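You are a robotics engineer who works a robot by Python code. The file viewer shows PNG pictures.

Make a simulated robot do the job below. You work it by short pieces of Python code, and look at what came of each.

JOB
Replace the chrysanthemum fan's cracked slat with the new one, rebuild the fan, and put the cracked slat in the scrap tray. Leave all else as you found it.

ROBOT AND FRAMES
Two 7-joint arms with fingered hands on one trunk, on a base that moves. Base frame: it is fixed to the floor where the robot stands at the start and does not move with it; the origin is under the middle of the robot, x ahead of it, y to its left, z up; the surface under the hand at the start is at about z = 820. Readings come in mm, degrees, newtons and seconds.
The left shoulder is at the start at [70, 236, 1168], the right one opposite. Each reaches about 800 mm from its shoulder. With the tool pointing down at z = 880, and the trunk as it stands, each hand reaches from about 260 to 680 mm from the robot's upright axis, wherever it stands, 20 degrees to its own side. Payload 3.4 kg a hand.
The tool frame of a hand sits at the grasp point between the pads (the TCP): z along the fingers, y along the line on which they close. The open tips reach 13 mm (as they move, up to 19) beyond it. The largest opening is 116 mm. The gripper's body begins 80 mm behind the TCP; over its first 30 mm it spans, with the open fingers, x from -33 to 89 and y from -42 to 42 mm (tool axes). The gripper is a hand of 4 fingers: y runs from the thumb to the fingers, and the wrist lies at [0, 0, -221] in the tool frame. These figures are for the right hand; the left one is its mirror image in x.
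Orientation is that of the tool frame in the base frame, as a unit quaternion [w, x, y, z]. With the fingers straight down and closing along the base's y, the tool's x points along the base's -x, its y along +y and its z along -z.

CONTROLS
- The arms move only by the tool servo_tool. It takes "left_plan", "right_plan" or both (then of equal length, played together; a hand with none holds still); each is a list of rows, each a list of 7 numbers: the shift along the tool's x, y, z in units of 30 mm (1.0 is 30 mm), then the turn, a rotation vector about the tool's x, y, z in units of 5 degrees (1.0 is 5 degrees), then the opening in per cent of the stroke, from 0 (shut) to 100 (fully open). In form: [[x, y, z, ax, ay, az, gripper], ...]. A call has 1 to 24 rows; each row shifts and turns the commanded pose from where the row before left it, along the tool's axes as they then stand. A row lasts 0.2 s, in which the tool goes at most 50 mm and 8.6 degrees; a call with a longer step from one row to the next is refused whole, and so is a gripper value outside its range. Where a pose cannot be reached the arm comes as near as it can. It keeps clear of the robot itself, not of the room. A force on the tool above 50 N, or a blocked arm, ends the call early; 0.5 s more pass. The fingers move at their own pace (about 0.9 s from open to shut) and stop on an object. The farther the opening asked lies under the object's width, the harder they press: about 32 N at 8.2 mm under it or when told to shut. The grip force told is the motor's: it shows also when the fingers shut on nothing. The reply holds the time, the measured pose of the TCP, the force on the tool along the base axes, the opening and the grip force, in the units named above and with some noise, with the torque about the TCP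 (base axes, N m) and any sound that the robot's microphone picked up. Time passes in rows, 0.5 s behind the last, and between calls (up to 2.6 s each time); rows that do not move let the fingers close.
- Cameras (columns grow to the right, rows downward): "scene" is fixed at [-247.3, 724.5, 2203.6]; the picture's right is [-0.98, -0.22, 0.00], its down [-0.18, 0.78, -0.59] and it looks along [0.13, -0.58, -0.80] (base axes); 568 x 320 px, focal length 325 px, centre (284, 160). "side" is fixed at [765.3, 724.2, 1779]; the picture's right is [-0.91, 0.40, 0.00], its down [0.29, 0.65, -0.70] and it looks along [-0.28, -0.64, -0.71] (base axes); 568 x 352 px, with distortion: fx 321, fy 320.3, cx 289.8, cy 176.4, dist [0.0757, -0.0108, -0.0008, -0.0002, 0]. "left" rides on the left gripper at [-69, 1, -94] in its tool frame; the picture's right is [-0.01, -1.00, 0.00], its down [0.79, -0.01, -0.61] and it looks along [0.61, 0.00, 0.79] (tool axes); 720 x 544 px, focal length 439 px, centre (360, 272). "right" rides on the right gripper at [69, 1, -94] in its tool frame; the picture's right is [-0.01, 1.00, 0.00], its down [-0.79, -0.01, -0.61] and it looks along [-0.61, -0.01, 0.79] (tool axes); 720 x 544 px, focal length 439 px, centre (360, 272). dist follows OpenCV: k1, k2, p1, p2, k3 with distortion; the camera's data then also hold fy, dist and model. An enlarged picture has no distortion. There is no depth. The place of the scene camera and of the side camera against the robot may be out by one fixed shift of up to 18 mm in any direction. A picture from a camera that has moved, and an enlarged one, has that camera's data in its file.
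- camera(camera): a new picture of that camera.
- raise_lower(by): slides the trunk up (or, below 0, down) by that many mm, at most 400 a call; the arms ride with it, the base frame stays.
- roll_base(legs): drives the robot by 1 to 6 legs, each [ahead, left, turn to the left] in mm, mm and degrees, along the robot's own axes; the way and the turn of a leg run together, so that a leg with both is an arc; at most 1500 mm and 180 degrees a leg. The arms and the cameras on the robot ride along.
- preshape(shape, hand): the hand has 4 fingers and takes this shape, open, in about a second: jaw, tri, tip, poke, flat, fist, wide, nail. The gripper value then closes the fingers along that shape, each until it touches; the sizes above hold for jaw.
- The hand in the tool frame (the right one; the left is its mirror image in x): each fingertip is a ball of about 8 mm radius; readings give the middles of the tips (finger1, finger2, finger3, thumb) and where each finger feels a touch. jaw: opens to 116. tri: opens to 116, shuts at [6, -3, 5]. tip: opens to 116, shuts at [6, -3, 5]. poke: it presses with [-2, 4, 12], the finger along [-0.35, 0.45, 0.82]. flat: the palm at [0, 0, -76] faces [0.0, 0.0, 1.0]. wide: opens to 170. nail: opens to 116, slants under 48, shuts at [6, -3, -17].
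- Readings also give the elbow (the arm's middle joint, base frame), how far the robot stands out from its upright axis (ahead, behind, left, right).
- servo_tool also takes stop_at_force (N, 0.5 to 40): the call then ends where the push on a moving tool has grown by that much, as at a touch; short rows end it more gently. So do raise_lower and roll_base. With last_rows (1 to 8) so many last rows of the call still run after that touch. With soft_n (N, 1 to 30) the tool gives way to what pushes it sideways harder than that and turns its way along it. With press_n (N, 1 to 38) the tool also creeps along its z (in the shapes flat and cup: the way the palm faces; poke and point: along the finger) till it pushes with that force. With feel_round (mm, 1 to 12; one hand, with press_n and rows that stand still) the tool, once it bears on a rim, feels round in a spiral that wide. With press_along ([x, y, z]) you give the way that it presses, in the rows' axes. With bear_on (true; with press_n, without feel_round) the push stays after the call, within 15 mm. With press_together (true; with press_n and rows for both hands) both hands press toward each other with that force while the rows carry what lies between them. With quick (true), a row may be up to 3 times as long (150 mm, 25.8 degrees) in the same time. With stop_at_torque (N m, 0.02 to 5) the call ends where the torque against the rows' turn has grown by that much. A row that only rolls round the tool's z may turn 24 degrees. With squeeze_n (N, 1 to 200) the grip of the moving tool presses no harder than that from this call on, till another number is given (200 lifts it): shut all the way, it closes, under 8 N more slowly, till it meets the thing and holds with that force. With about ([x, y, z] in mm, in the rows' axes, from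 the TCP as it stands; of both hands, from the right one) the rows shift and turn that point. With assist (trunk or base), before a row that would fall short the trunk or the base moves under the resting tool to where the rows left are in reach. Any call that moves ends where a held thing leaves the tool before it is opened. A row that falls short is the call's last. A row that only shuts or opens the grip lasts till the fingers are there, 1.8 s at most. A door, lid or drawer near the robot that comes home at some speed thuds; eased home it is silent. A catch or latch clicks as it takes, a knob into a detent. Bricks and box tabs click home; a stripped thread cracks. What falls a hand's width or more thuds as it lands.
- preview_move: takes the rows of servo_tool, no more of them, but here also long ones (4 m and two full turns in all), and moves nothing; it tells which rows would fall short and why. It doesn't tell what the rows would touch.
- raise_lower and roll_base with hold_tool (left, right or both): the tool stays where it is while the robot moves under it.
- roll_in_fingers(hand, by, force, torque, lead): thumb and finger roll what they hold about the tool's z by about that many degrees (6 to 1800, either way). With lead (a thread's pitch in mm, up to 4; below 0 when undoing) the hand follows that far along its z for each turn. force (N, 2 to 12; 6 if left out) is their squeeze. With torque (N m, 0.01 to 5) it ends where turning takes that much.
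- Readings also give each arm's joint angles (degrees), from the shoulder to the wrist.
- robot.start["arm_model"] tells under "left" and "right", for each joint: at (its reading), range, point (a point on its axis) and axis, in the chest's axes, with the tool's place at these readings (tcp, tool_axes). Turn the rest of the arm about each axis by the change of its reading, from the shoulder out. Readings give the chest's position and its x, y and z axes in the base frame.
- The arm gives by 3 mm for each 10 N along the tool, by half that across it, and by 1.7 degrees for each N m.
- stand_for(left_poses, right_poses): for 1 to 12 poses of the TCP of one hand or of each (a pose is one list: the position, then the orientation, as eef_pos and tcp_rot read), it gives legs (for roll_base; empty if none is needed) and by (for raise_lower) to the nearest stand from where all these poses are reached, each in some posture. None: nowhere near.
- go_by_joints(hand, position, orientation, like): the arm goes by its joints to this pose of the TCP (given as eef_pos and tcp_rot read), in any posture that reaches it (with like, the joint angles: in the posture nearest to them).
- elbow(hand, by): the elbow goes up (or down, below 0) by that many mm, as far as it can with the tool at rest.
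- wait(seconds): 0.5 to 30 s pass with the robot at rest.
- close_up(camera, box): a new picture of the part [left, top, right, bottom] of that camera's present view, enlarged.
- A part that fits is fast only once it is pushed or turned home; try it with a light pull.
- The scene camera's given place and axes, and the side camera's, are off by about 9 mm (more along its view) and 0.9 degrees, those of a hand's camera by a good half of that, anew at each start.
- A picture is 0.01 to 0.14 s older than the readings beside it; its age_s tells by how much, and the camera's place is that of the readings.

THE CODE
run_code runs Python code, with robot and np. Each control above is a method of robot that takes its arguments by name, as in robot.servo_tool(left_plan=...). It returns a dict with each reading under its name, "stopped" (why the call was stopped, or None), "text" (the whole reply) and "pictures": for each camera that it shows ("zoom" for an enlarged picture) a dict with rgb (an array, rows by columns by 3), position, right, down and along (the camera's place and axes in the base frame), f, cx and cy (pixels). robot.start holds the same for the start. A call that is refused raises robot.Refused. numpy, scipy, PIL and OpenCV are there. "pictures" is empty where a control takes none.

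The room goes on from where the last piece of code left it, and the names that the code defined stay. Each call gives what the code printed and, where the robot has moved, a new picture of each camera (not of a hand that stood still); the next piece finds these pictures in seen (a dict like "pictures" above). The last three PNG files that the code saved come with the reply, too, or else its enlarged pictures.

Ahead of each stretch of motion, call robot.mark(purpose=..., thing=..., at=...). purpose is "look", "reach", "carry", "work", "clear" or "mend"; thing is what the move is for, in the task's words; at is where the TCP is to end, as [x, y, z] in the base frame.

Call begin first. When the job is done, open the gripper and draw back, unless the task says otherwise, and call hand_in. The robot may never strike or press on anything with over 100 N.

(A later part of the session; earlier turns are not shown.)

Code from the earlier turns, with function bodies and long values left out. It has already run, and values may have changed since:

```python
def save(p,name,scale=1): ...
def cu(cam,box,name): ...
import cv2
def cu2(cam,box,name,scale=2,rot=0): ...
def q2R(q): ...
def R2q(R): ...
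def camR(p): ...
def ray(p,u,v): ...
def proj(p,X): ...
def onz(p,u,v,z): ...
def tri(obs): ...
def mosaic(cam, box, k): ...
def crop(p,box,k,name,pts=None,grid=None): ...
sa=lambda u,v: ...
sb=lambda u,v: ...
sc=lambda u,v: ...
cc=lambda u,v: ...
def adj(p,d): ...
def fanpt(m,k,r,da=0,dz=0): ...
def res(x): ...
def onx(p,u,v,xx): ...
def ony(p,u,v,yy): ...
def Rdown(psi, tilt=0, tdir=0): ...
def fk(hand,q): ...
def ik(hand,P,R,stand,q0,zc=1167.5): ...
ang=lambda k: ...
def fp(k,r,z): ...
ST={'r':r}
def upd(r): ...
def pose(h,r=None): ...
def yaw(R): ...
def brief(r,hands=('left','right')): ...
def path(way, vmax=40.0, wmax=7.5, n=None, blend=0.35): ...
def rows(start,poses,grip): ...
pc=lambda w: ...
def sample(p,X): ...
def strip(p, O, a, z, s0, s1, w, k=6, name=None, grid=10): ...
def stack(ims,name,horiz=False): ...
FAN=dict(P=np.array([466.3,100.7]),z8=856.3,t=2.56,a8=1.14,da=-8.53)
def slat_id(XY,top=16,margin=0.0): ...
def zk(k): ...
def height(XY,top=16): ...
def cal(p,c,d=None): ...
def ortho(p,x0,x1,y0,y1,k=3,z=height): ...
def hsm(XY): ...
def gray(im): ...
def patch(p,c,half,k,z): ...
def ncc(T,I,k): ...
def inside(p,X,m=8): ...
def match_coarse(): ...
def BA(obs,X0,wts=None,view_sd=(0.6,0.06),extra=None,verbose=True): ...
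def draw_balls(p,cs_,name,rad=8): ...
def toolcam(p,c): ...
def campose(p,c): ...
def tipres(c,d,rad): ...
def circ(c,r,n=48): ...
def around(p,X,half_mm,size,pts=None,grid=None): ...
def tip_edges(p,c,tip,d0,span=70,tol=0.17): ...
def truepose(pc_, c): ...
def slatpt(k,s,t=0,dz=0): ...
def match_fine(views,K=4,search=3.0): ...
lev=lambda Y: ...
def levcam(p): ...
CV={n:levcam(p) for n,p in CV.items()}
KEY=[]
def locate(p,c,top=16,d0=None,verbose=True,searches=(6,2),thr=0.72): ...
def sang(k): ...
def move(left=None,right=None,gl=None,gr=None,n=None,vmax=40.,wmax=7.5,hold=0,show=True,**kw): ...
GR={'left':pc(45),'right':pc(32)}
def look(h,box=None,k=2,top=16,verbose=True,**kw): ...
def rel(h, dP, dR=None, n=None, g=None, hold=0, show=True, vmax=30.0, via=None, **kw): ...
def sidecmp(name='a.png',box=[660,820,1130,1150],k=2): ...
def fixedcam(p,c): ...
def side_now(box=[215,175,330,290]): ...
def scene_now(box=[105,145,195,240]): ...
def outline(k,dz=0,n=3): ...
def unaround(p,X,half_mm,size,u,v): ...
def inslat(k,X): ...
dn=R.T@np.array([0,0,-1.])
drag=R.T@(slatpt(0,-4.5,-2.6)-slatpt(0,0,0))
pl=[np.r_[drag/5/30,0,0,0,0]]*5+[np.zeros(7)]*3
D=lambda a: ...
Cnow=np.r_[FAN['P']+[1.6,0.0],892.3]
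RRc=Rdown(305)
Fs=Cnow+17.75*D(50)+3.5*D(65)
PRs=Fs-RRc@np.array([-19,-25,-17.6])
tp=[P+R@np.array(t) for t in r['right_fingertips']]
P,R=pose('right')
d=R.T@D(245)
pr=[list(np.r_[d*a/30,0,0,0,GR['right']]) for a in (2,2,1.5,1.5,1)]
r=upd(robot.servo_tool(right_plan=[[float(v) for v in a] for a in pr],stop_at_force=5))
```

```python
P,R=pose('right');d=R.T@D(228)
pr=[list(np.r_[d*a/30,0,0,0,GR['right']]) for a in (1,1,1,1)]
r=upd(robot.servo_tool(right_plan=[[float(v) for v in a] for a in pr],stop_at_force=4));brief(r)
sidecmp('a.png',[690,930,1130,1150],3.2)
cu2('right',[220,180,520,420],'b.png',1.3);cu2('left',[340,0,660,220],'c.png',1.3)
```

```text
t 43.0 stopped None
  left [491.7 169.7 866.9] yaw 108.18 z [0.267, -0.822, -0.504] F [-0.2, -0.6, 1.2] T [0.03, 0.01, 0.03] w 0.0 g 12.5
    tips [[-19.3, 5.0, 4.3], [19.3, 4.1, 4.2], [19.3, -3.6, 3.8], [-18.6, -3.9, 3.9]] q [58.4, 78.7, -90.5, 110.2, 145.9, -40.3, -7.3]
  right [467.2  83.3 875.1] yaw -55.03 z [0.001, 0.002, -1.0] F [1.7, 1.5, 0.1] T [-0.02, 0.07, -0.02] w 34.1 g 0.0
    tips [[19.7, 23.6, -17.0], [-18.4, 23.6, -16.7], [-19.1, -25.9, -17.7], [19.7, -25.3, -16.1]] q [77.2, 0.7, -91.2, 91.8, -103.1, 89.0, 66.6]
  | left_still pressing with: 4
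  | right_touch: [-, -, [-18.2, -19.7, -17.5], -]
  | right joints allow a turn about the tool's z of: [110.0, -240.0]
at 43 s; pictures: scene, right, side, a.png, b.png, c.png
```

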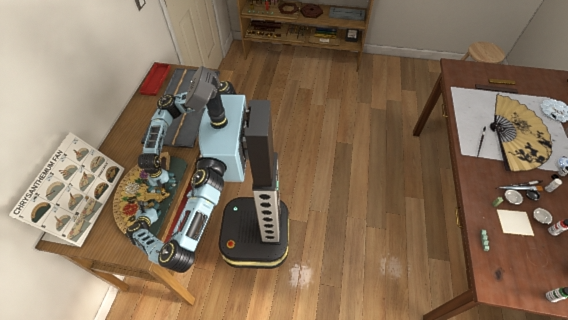

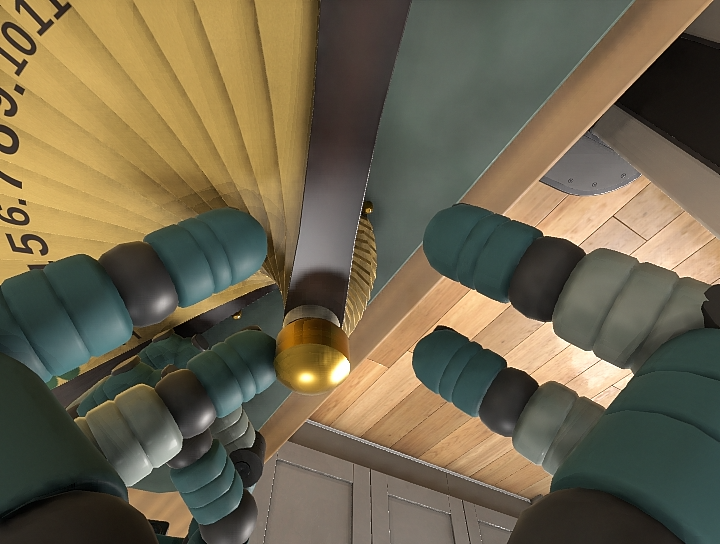

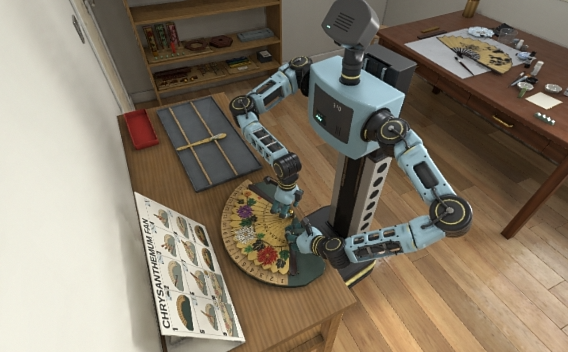

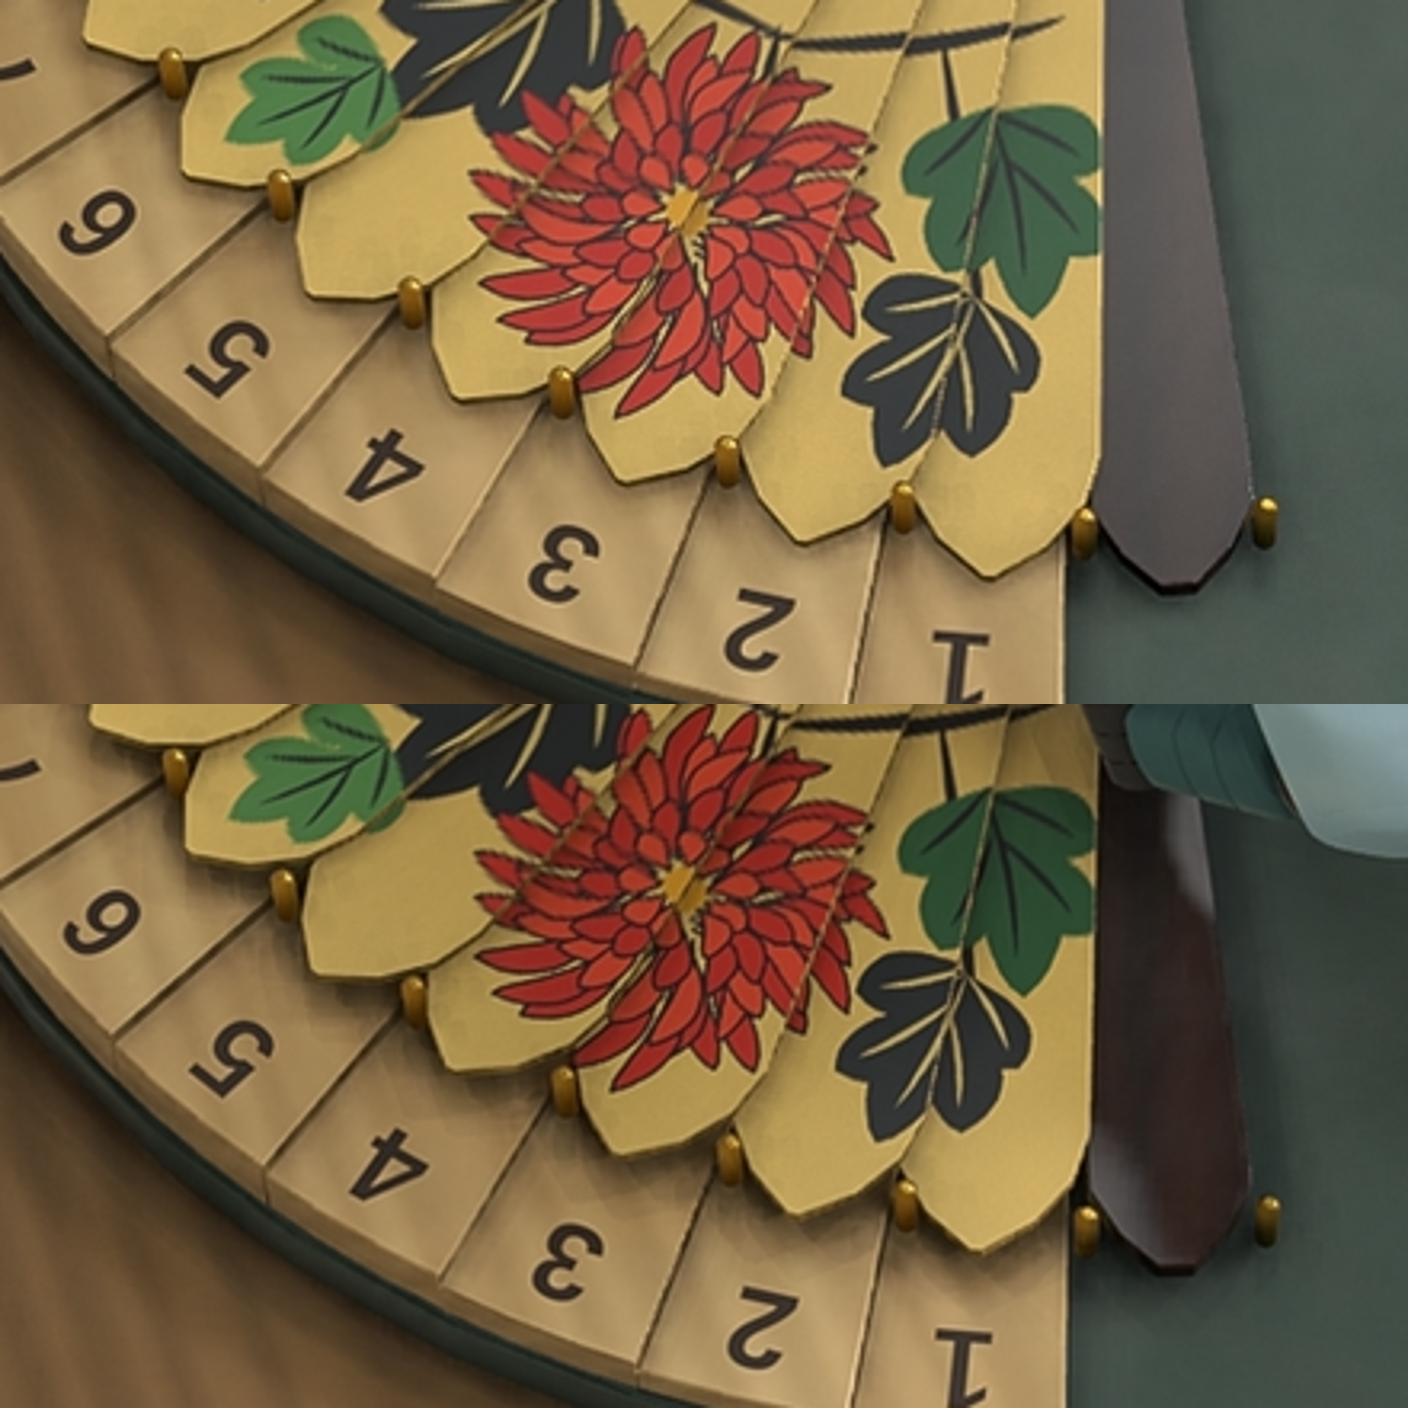

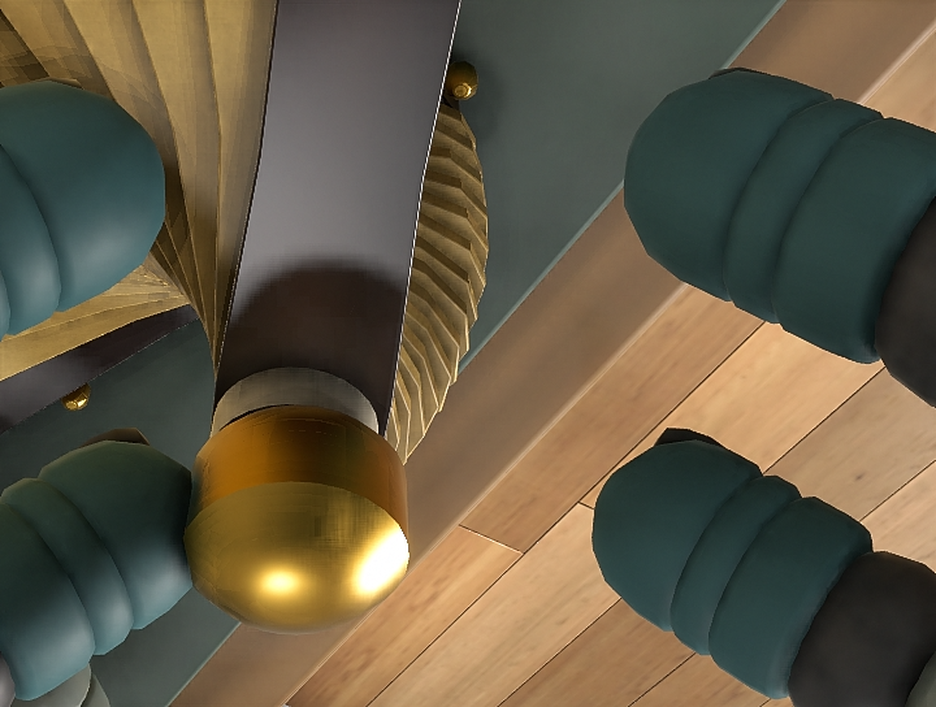

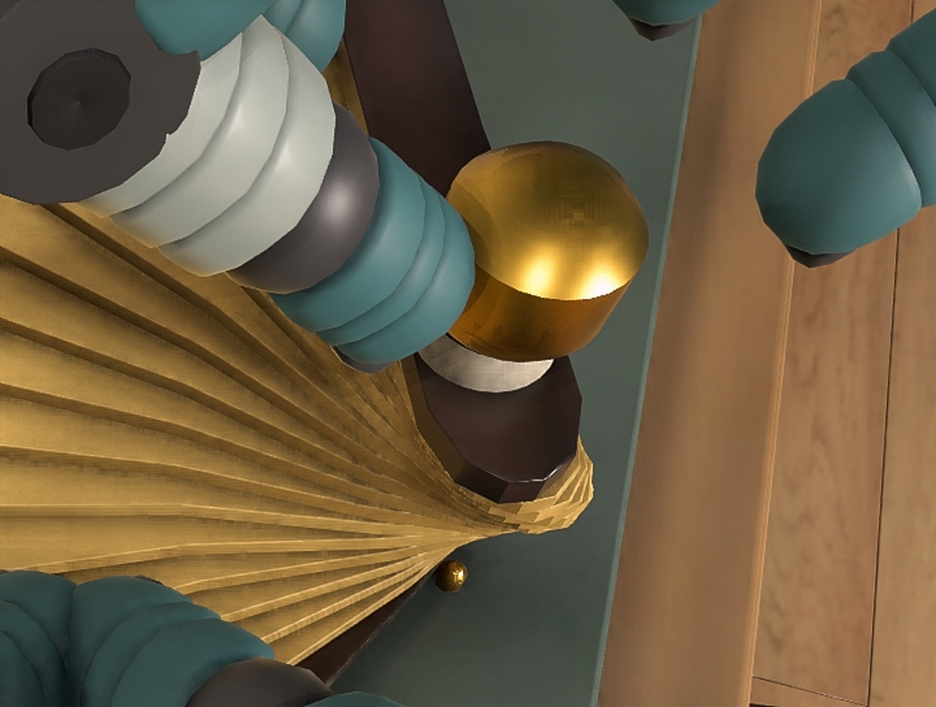

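```python
CAPS=np.r_[FAN['P'],891.8];PRc=CAPS-RRc@np.array([-19,0,-17.4]);P,R=pose('right');d=R.T@(PRc-P);print(PRc)
robot.mark(purpose='reach',thing='cap',at=PRc.tolist())
pr=[list(np.r_[d*a/30,0,0,0,GR['right']]) for a in (.1,.12,.15,.2,.25,.18)]
r=upd(robot.servo_tool(right_plan=[[float(v) for v in a] for a in pr]));brief(r)
Sn=sidecmp('a.png',[690,930,1130,1150],3.2)
cu2('right',[220,180,520,420],'b.png',1.3);cu2('left',[340,0,660,220],'c.png',1.3)
qL,PLm,RLm=look('left')
```

```text
[478.98  87.99 874.4 ]
t 44.8 stopped None
  left [491.9 170.4 865. ] yaw 108.12 z [0.269, -0.822, -0.502] F [-0.1, 0.6, 4.3] T [0.04, -0.04, 0.06] w 0.0 g 12.0
    tips [[-19.3, 5.0, 4.3], [19.3, 4.1, 4.2], [19.3, -3.6, 3.8], [-18.6, -3.9, 3.9]] q [57.9, 78.4, -90.5, 109.7, 146.2, -40.3, -7.9]
  right [479.8  86.4 875. ] yaw -55.03 z [0.001, 0.002, -1.0] F [-0.4, -0.1, 0.1] T [-0.01, -0.01, -0.02] w 33.2 g 0.0
    tips [[19.7, 23.6, -17.0], [-18.4, 23.6, -16.7], [-19.4, -23.8, -17.0], [19.7, -25.3, -16.1]] q [77.4, -0.1, -91.0, 88.5, -102.8, 88.6, 64.1]
  | left_still pressing with: 4
  | right joints allow a turn about the tool's z of: [110.0, -230.0]
locate L n 37 inl 16 med 0.33 d [-5.49  4.23 -1.73 -1.01 -1.74  0.16]
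left model [490.82 172.13 865.15] yaw 110.36 | -read [-1.08  1.73  0.15] [-1.45  1.22 -0.62] | given-read [-1.56 -0.25  0.73] [-0.01 -0.05 -0.16]
at 45 s; pictures: scene, right, side, a.png, b.png, c.png
```

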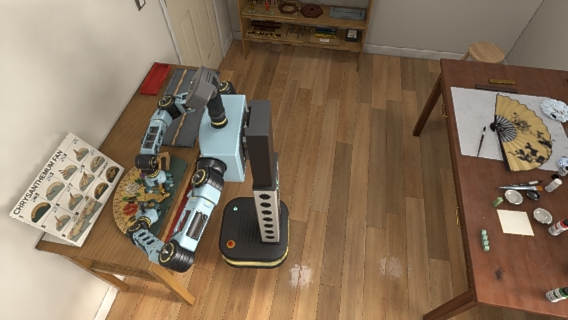

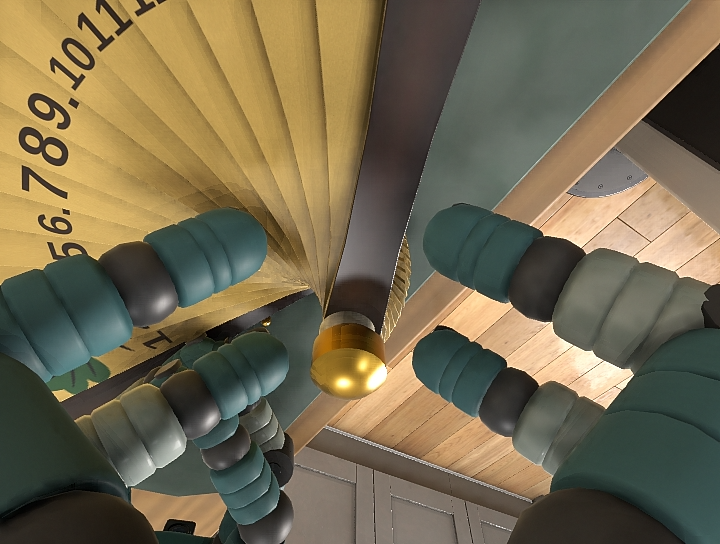

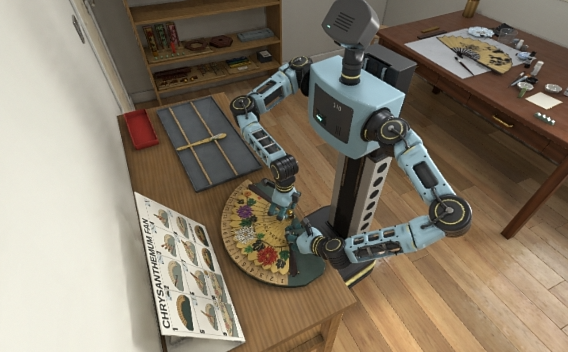

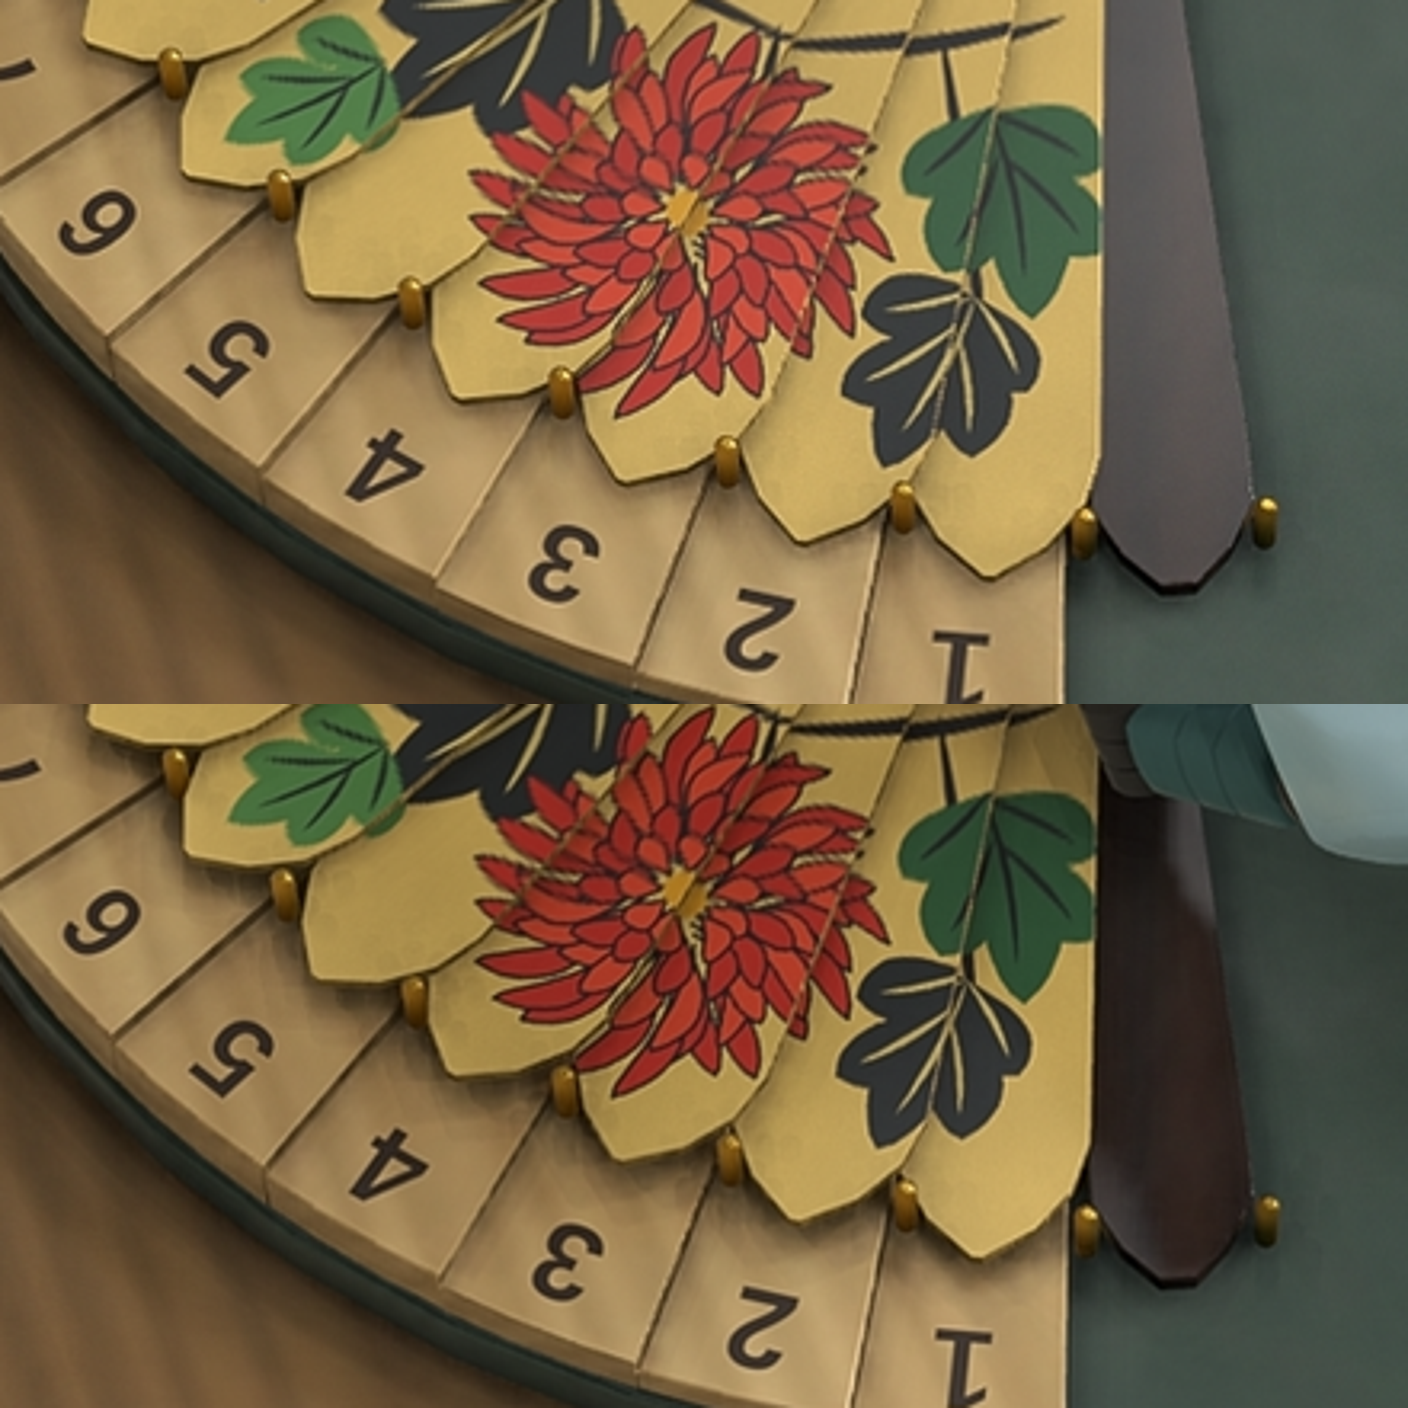

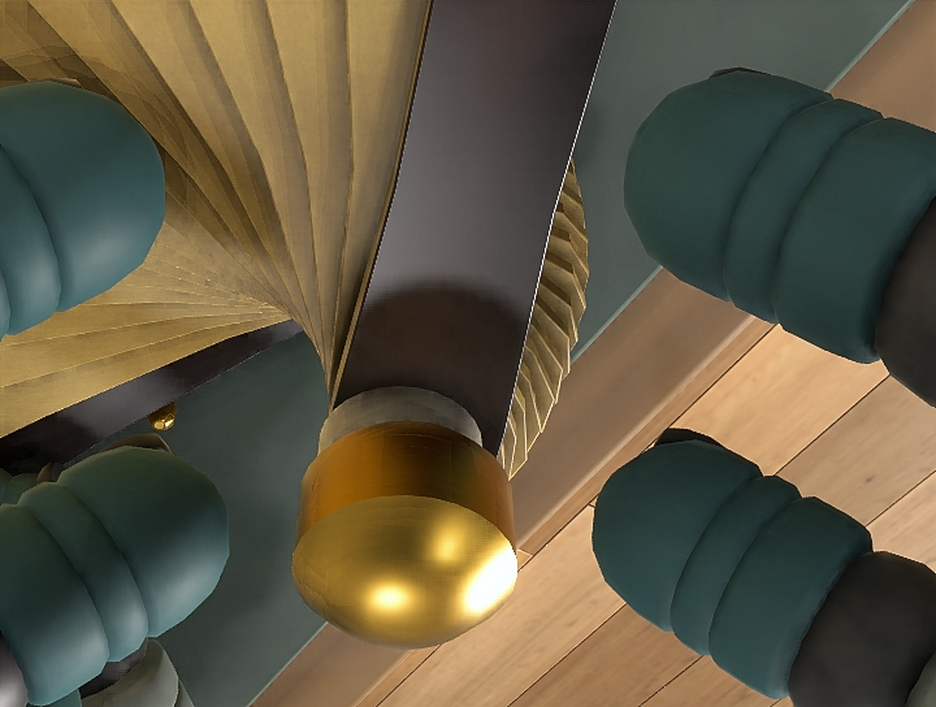

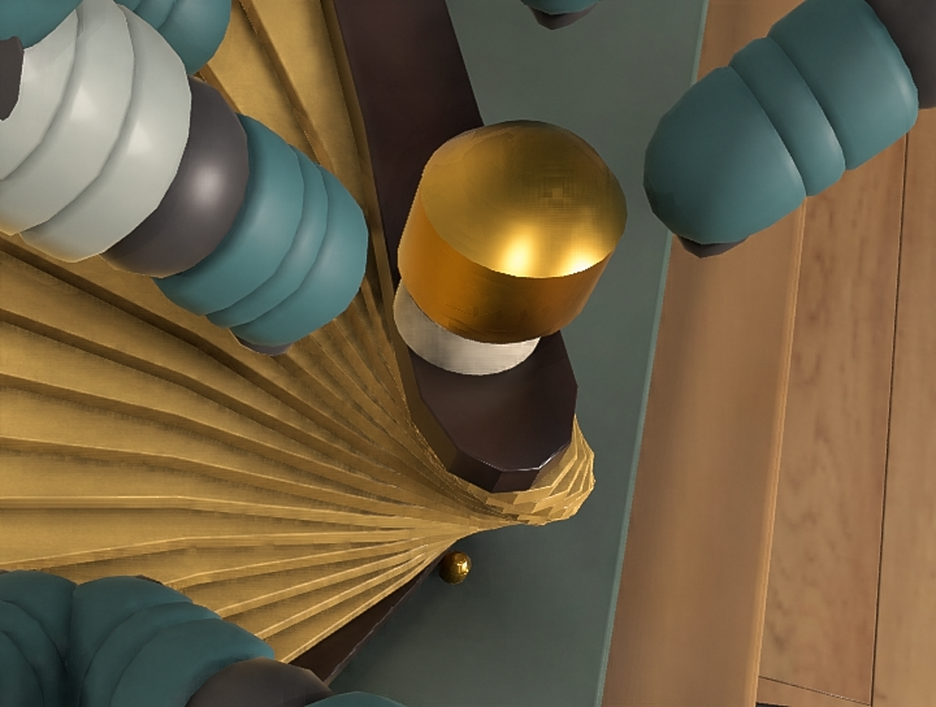

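```python
def fanstate(Sn=None,Cn=None,ks=range(1,16),verbose=True,srch=9):
    Sn=Sn or side_now();Cn=Cn or scene_now();out={}
    for k in ks:
        rs=[]
        for K in KEY:
            if K['k']!=k or K['jig']: continue
            ob=[]
            for p in (Sn,Cn):
                T=cv2.GaussianBlur(K['T'],(0,0),2.0)
                e,s_=ncc(T,patch(p,K['X'],K['half']+srch,5,K['X'][2]),5)
                if s_>0.72: ob.append((p,*proj(p,K['X']+np.r_[e,0])[0]))
            if len(ob)==2:
                Xn,e=tri(ob)
                if e[0]<0.3: rs.append(np.r_[inslat(k,K['X'])[0],inslat(k,Xn)-inslat(k,K['X'])])
        out[k]=np.array(rs)
        if verbose: print(k,' '.join('s%d:(%.1f,%.1f,%.1f)'%tuple(a) for a in rs[:1]+rs[1:][-3:]))
    return out,Sn,Cn
_,Sn,Cn=fanstate()
stack([around(Sn,slatpt(2,190),60,700),around(Cn,slatpt(3,190),60,700)],'a.png',True)
cu2('left',[220,220,520,460],'b.png',1.6)
```

```text
1 
2 s87:(-1.2,-0.7,2.1)
3 s138:(-1.4,-1.0,2.5) s148:(-1.4,-1.0,2.6) s158:(-1.4,-1.0,2.7)
4 s138:(-1.5,-1.4,2.3) s168:(-1.5,-1.6,2.8) s178:(-1.5,-1.8,2.9) s188:(-1.5,-1.7,3.2)
5 s87:(-1.4,-0.2,2.0) s158:(-1.4,-0.2,2.4) s168:(-1.5,-0.2,2.6) s178:(-1.5,0.0,2.7)
6 s87:(-1.5,-0.7,2.0) s168:(-1.4,-1.0,2.8) s178:(-1.4,-1.1,3.0) s188:(-1.4,-1.3,2.7)
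7 s127:(-1.2,-0.6,2.3) s168:(-1.2,-0.5,2.8) s178:(-1.2,-0.6,2.9) s188:(-1.1,-0.5,3.1)
8 s127:(-1.3,-0.4,2.1) s168:(-1.2,-0.3,2.4) s178:(-1.3,-0.3,2.4) s187:(-1.2,-0.3,2.5)
9 s127:(-1.3,-0.4,1.5) s167:(-1.3,-0.4,1.7) s177:(-1.3,-0.3,1.7) s187:(-1.3,-0.3,1.8)
10 s137:(-1.3,-0.5,0.8) s147:(-1.2,-0.5,0.9) s167:(-1.3,-0.4,0.9) s177:(-1.4,-0.3,1.1)
11 s148:(-1.1,-0.5,0.5) s158:(-1.2,-0.5,0.5) s168:(-1.2,-0.5,0.3) s178:(-1.2,-0.5,0.3)
12 
13 
14 s158:(0.5,-2.1,-2.3)
15 s188:(-0.3,-0.4,0.2)
at 45 s; pictures: a.png, b.png
```

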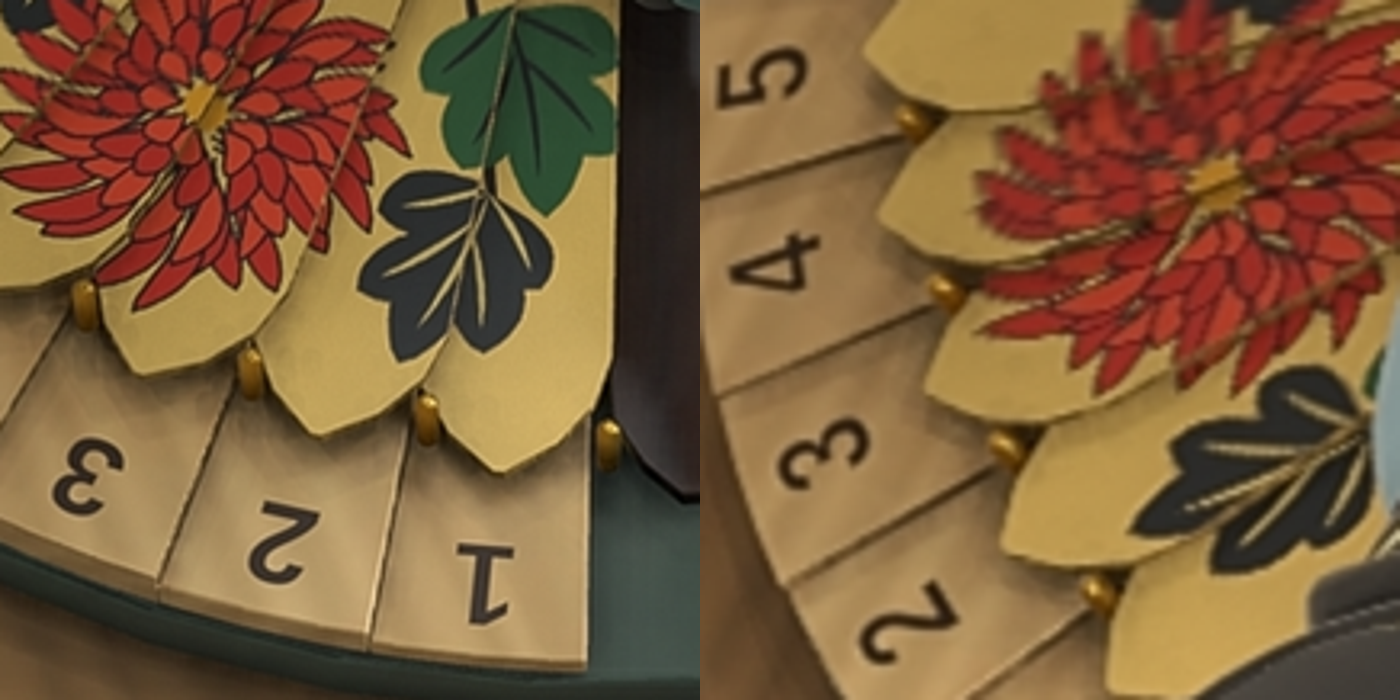

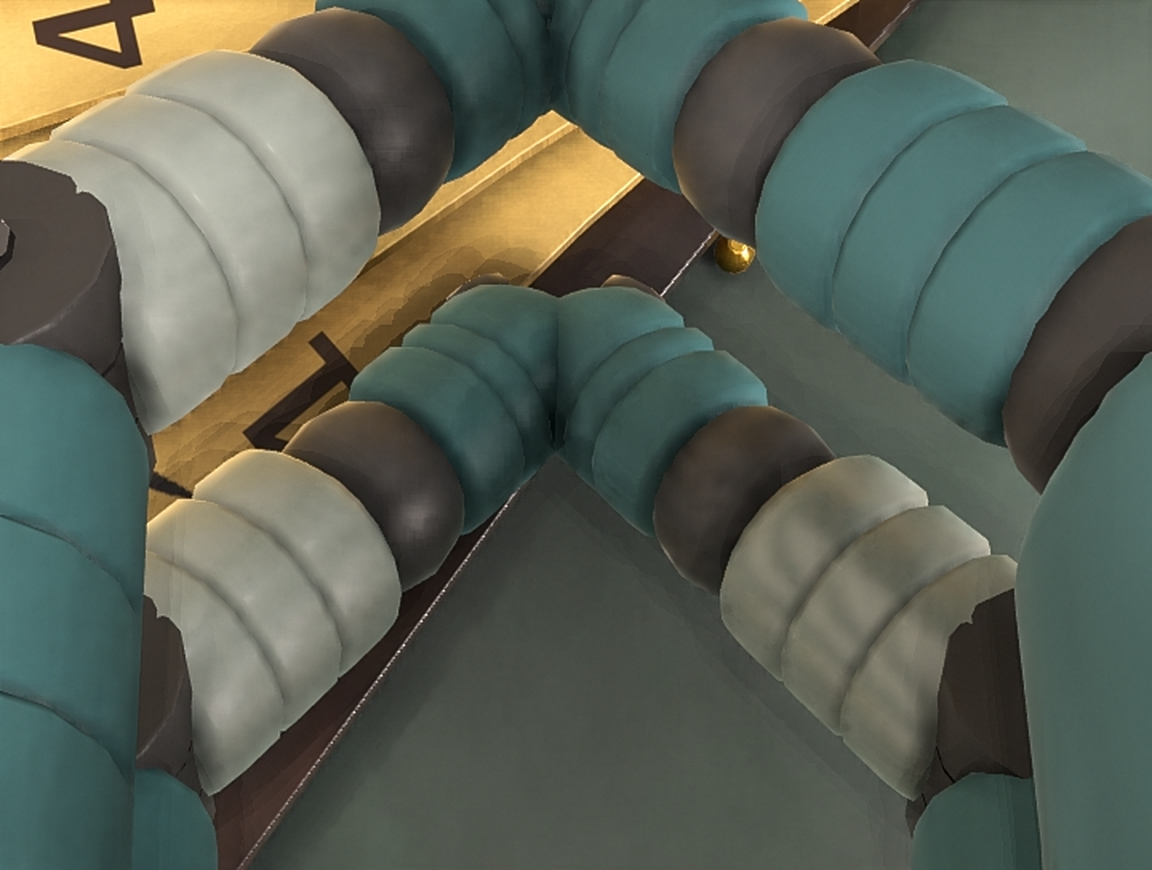

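```python
for K in KEY:
    if K['jig']:
        ob=[]
        for p in (Sn,Cn):
            e,s_=ncc(cv2.GaussianBlur(K['T'],(0,0),2.0),patch(p,K['X'],K['half']+4,5,K['X'][2]),5)
            if s_>0.72: ob.append((p,*proj(p,K['X']+np.r_[e,0])[0]))
        if len(ob)==2: print(K['k'],tri(ob)[0]-K['X'])
_=fanstate(CV['S0'],CV['C0'],ks=[4,6,9,12])
hd=slatpt(0,0)
stack([around(CV['C0'],hd,40,700,[outline(0)]),around(Cn,hd,40,700,[outline(0)])],'a.png',True)
cu2('left',[440,130,560,230],'b.png',1.6)
cu2('right',[200,270,340,360],'c.png',1.6)
```

```text
7 [-0.33  0.39  0.31]
8 [-0.41  0.31  0.18]
9 [-0.26  0.24  0.17]
10 [-0.23  0.19  0.22]
11 [-0.22  0.12  0.24]
4 s87:(0.1,-0.0,0.3) s138:(0.0,0.1,0.1) s148:(-0.1,-0.0,-0.0) s158:(-0.0,-0.0,0.1)
6 s87:(-0.1,0.1,0.2) s168:(0.1,0.2,0.1) s178:(0.1,0.1,0.2) s188:(0.1,-0.0,-0.1)
9 s86:(-0.0,0.1,-0.1) s167:(-0.0,0.0,-0.0) s177:(-0.0,-0.0,-0.0) s187:(0.0,0.0,0.0)
12 s87:(0.1,-0.1,-0.2) s168:(0.1,-0.1,-0.1) s178:(0.0,-0.1,0.1) s188:(0.0,-0.1,0.3)
at 45 s; pictures: a.png, b.png, c.png
```

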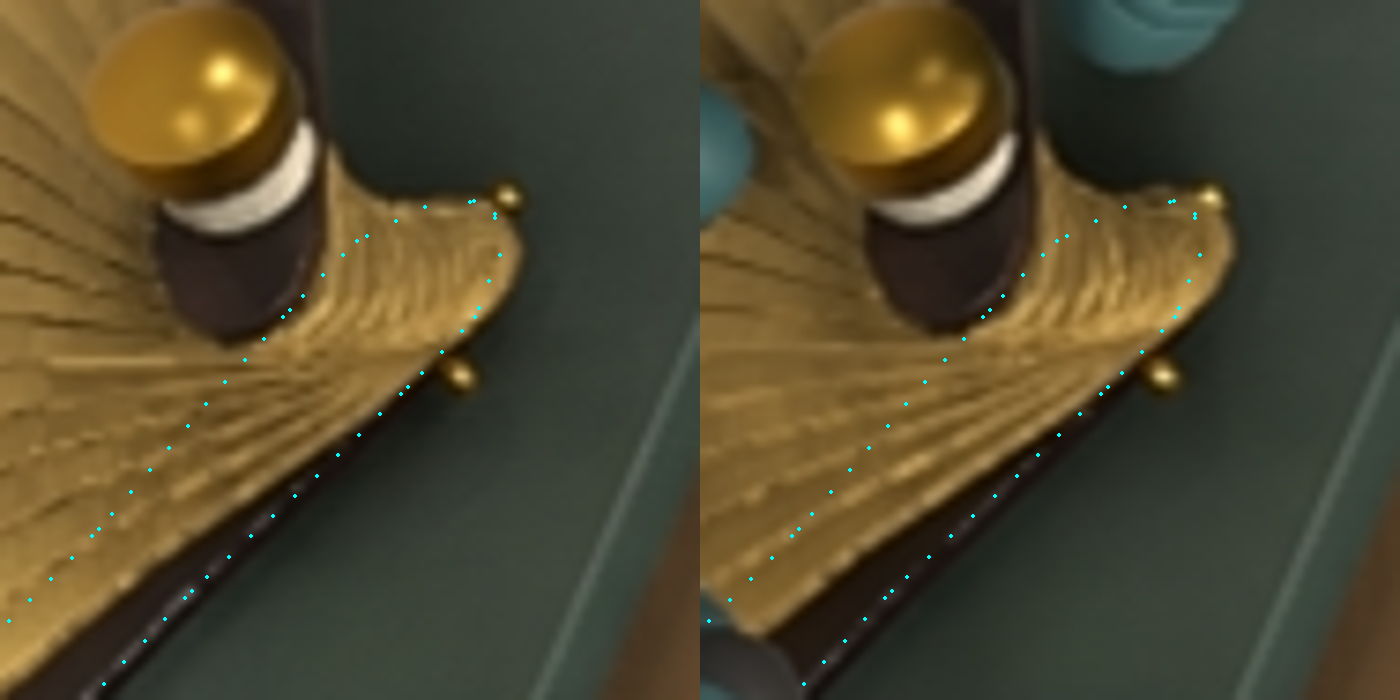

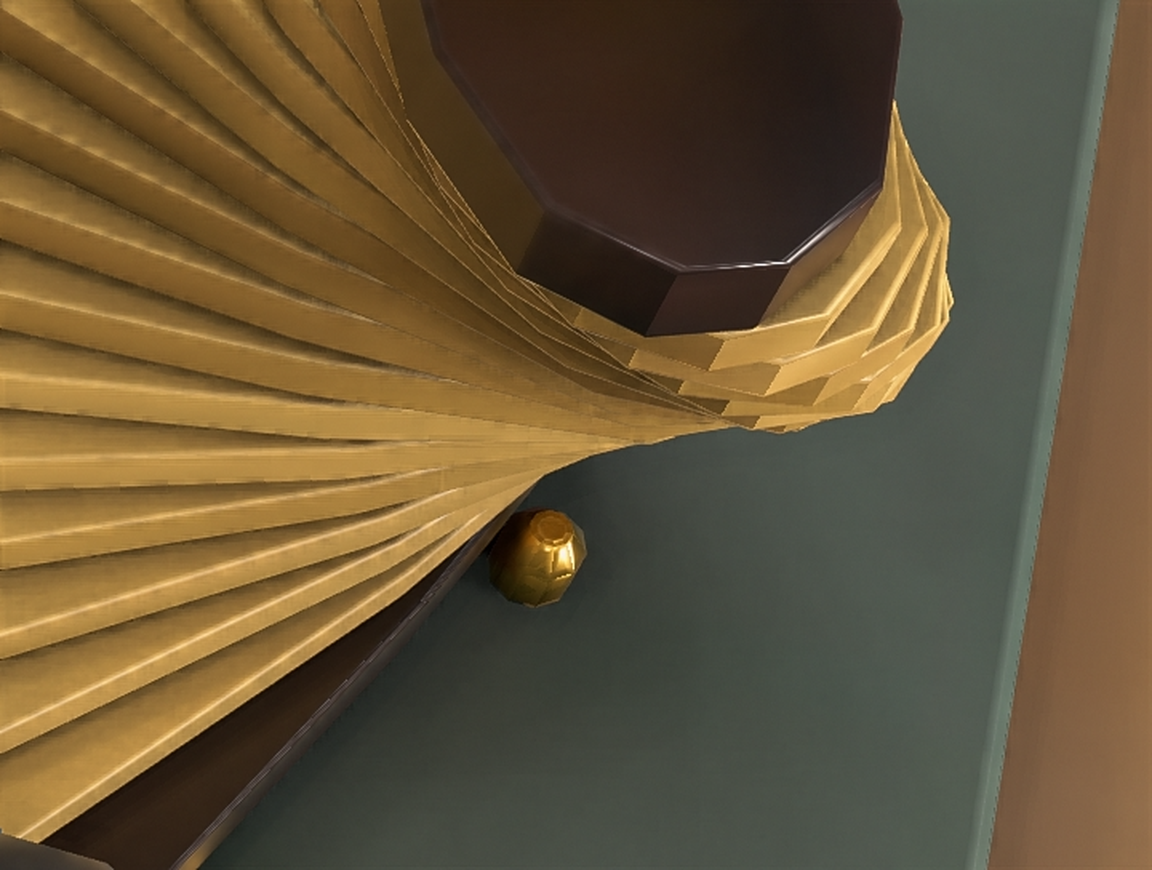

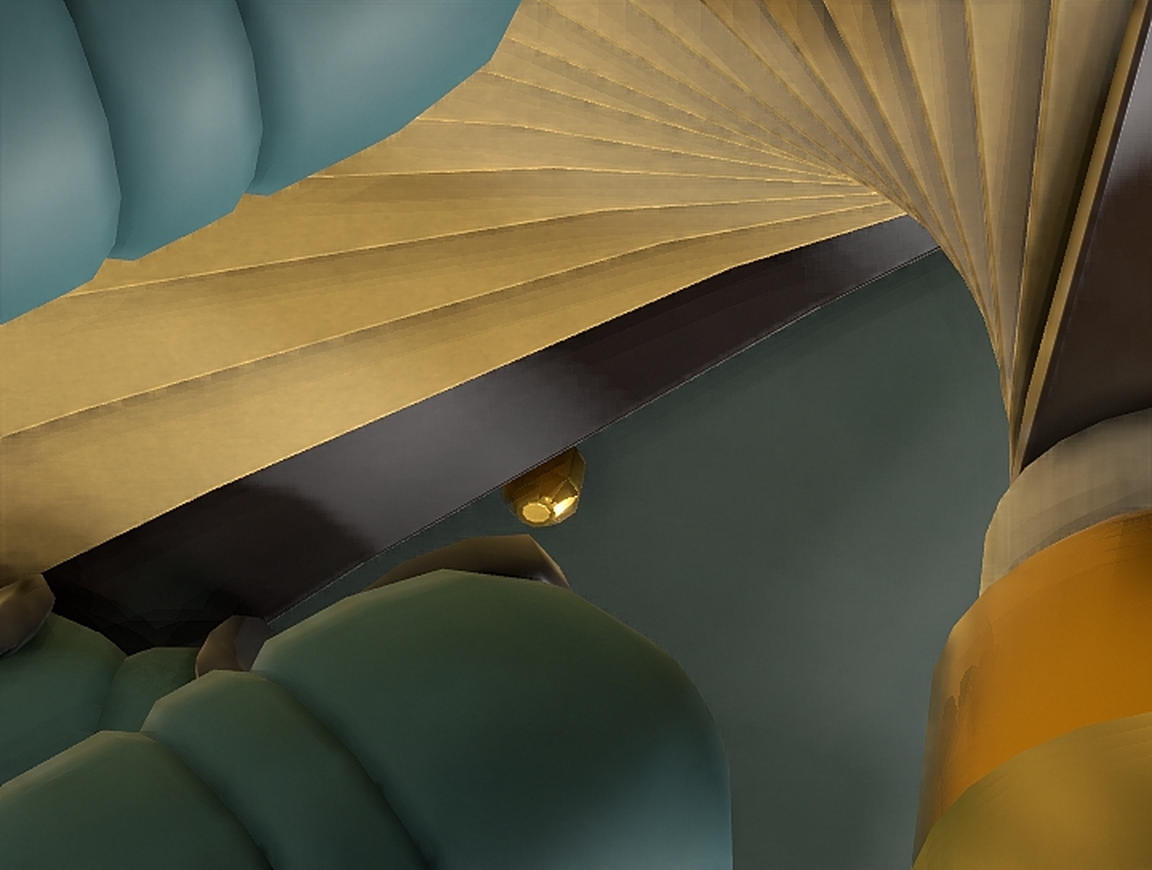

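```python
P,R=pose('left');dn=R.T@np.array([0,0,-1.]);print([inslat(0,P+R@np.array(t)) for t in ST['r']['left_fingertips']][1:3])
drag=R.T@(slatpt(0,-0.5,5.5)-slatpt(0,0,0))
pl=[np.r_[drag/4/30,0,0,0,0]]*4+[np.zeros(7)]*2
robot.mark(purpose='mend',thing='lower guard: move the fingertip off slat 1',at=(P+R@drag).tolist())
r=upd(robot.servo_tool(left_plan=[[float(v) for v in a] for a in pl],press_n=3,press_along=[float(v) for v in dn],bear_on=True));brief(r,('left',))
P,R=pose('left');print([inslat(0,P+R@np.array(t)) for t in r['left_fingertips']][1:3])
_,Sn,Cn=fanstate(ks=[2,3,4,6,8,9,11])
sidecmp('a.png',[690,930,1130,1150],3.2)
cu2('left',[220,220,520,460],'b.png',1.3)
```

```text
[array([78.26,  1.59,  7.21]), array([73.73,  7.82,  7.41])]
t 46.1 stopped None
  left [485.1 171.  864.9] yaw 108.18 z [0.267, -0.822, -0.504] F [0.3, -0.8, 3.1] T [0.0, -0.05, 0.0] w 0.0 g 11.5
    tips [[-19.3, 5.0, 4.3], [19.3, 4.1, 4.2], [19.3, -3.6, 3.8], [-18.6, -3.9, 3.9]] q [57.4, 79.6, -90.5, 110.7, 146.6, -40.2, -8.6]
  | left_mean force: [1.44, -0.4, 2.66]
  | left_still pressing with: 3
  | right_mean force: [0.08, 0.21, -0.1]
  | left joints allow a turn about the tool's z of: [170.0, -190.0]
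[array([76.45,  8.19,  7.12]), array([71.93, 14.43,  7.33])]
2 s87:(-1.3,-0.7,1.9) s148:(-1.3,-1.0,2.8)
3 s128:(-1.4,-1.0,2.4) s138:(-1.4,-1.0,2.5) s148:(-1.5,-1.0,2.5) s158:(-1.4,-1.0,2.7)
4 s87:(-1.5,-1.0,2.0) s168:(-1.5,-1.7,2.7) s178:(-1.6,-1.8,2.8) s188:(-1.5,-1.8,3.1)
6 s87:(-1.5,-0.7,2.0) s168:(-1.4,-1.0,2.8) s178:(-1.4,-1.1,3.0) s188:(-1.4,-1.3,2.8)
8 s127:(-1.3,-0.4,2.1) s168:(-1.3,-0.3,2.3) s178:(-1.3,-0.3,2.4) s187:(-1.2,-0.3,2.5)
9 s127:(-1.3,-0.4,1.5) s167:(-1.3,-0.4,1.6) s177:(-1.3,-0.4,1.7) s187:(-1.3,-0.3,1.7)
11 s148:(-1.2,-0.5,0.5) s158:(-1.2,-0.5,0.4) s168:(-1.3,-0.4,0.3) s178:(-1.2,-0.5,0.3)
at 46 s; pictures: scene, left, side, a.png, b.png
```

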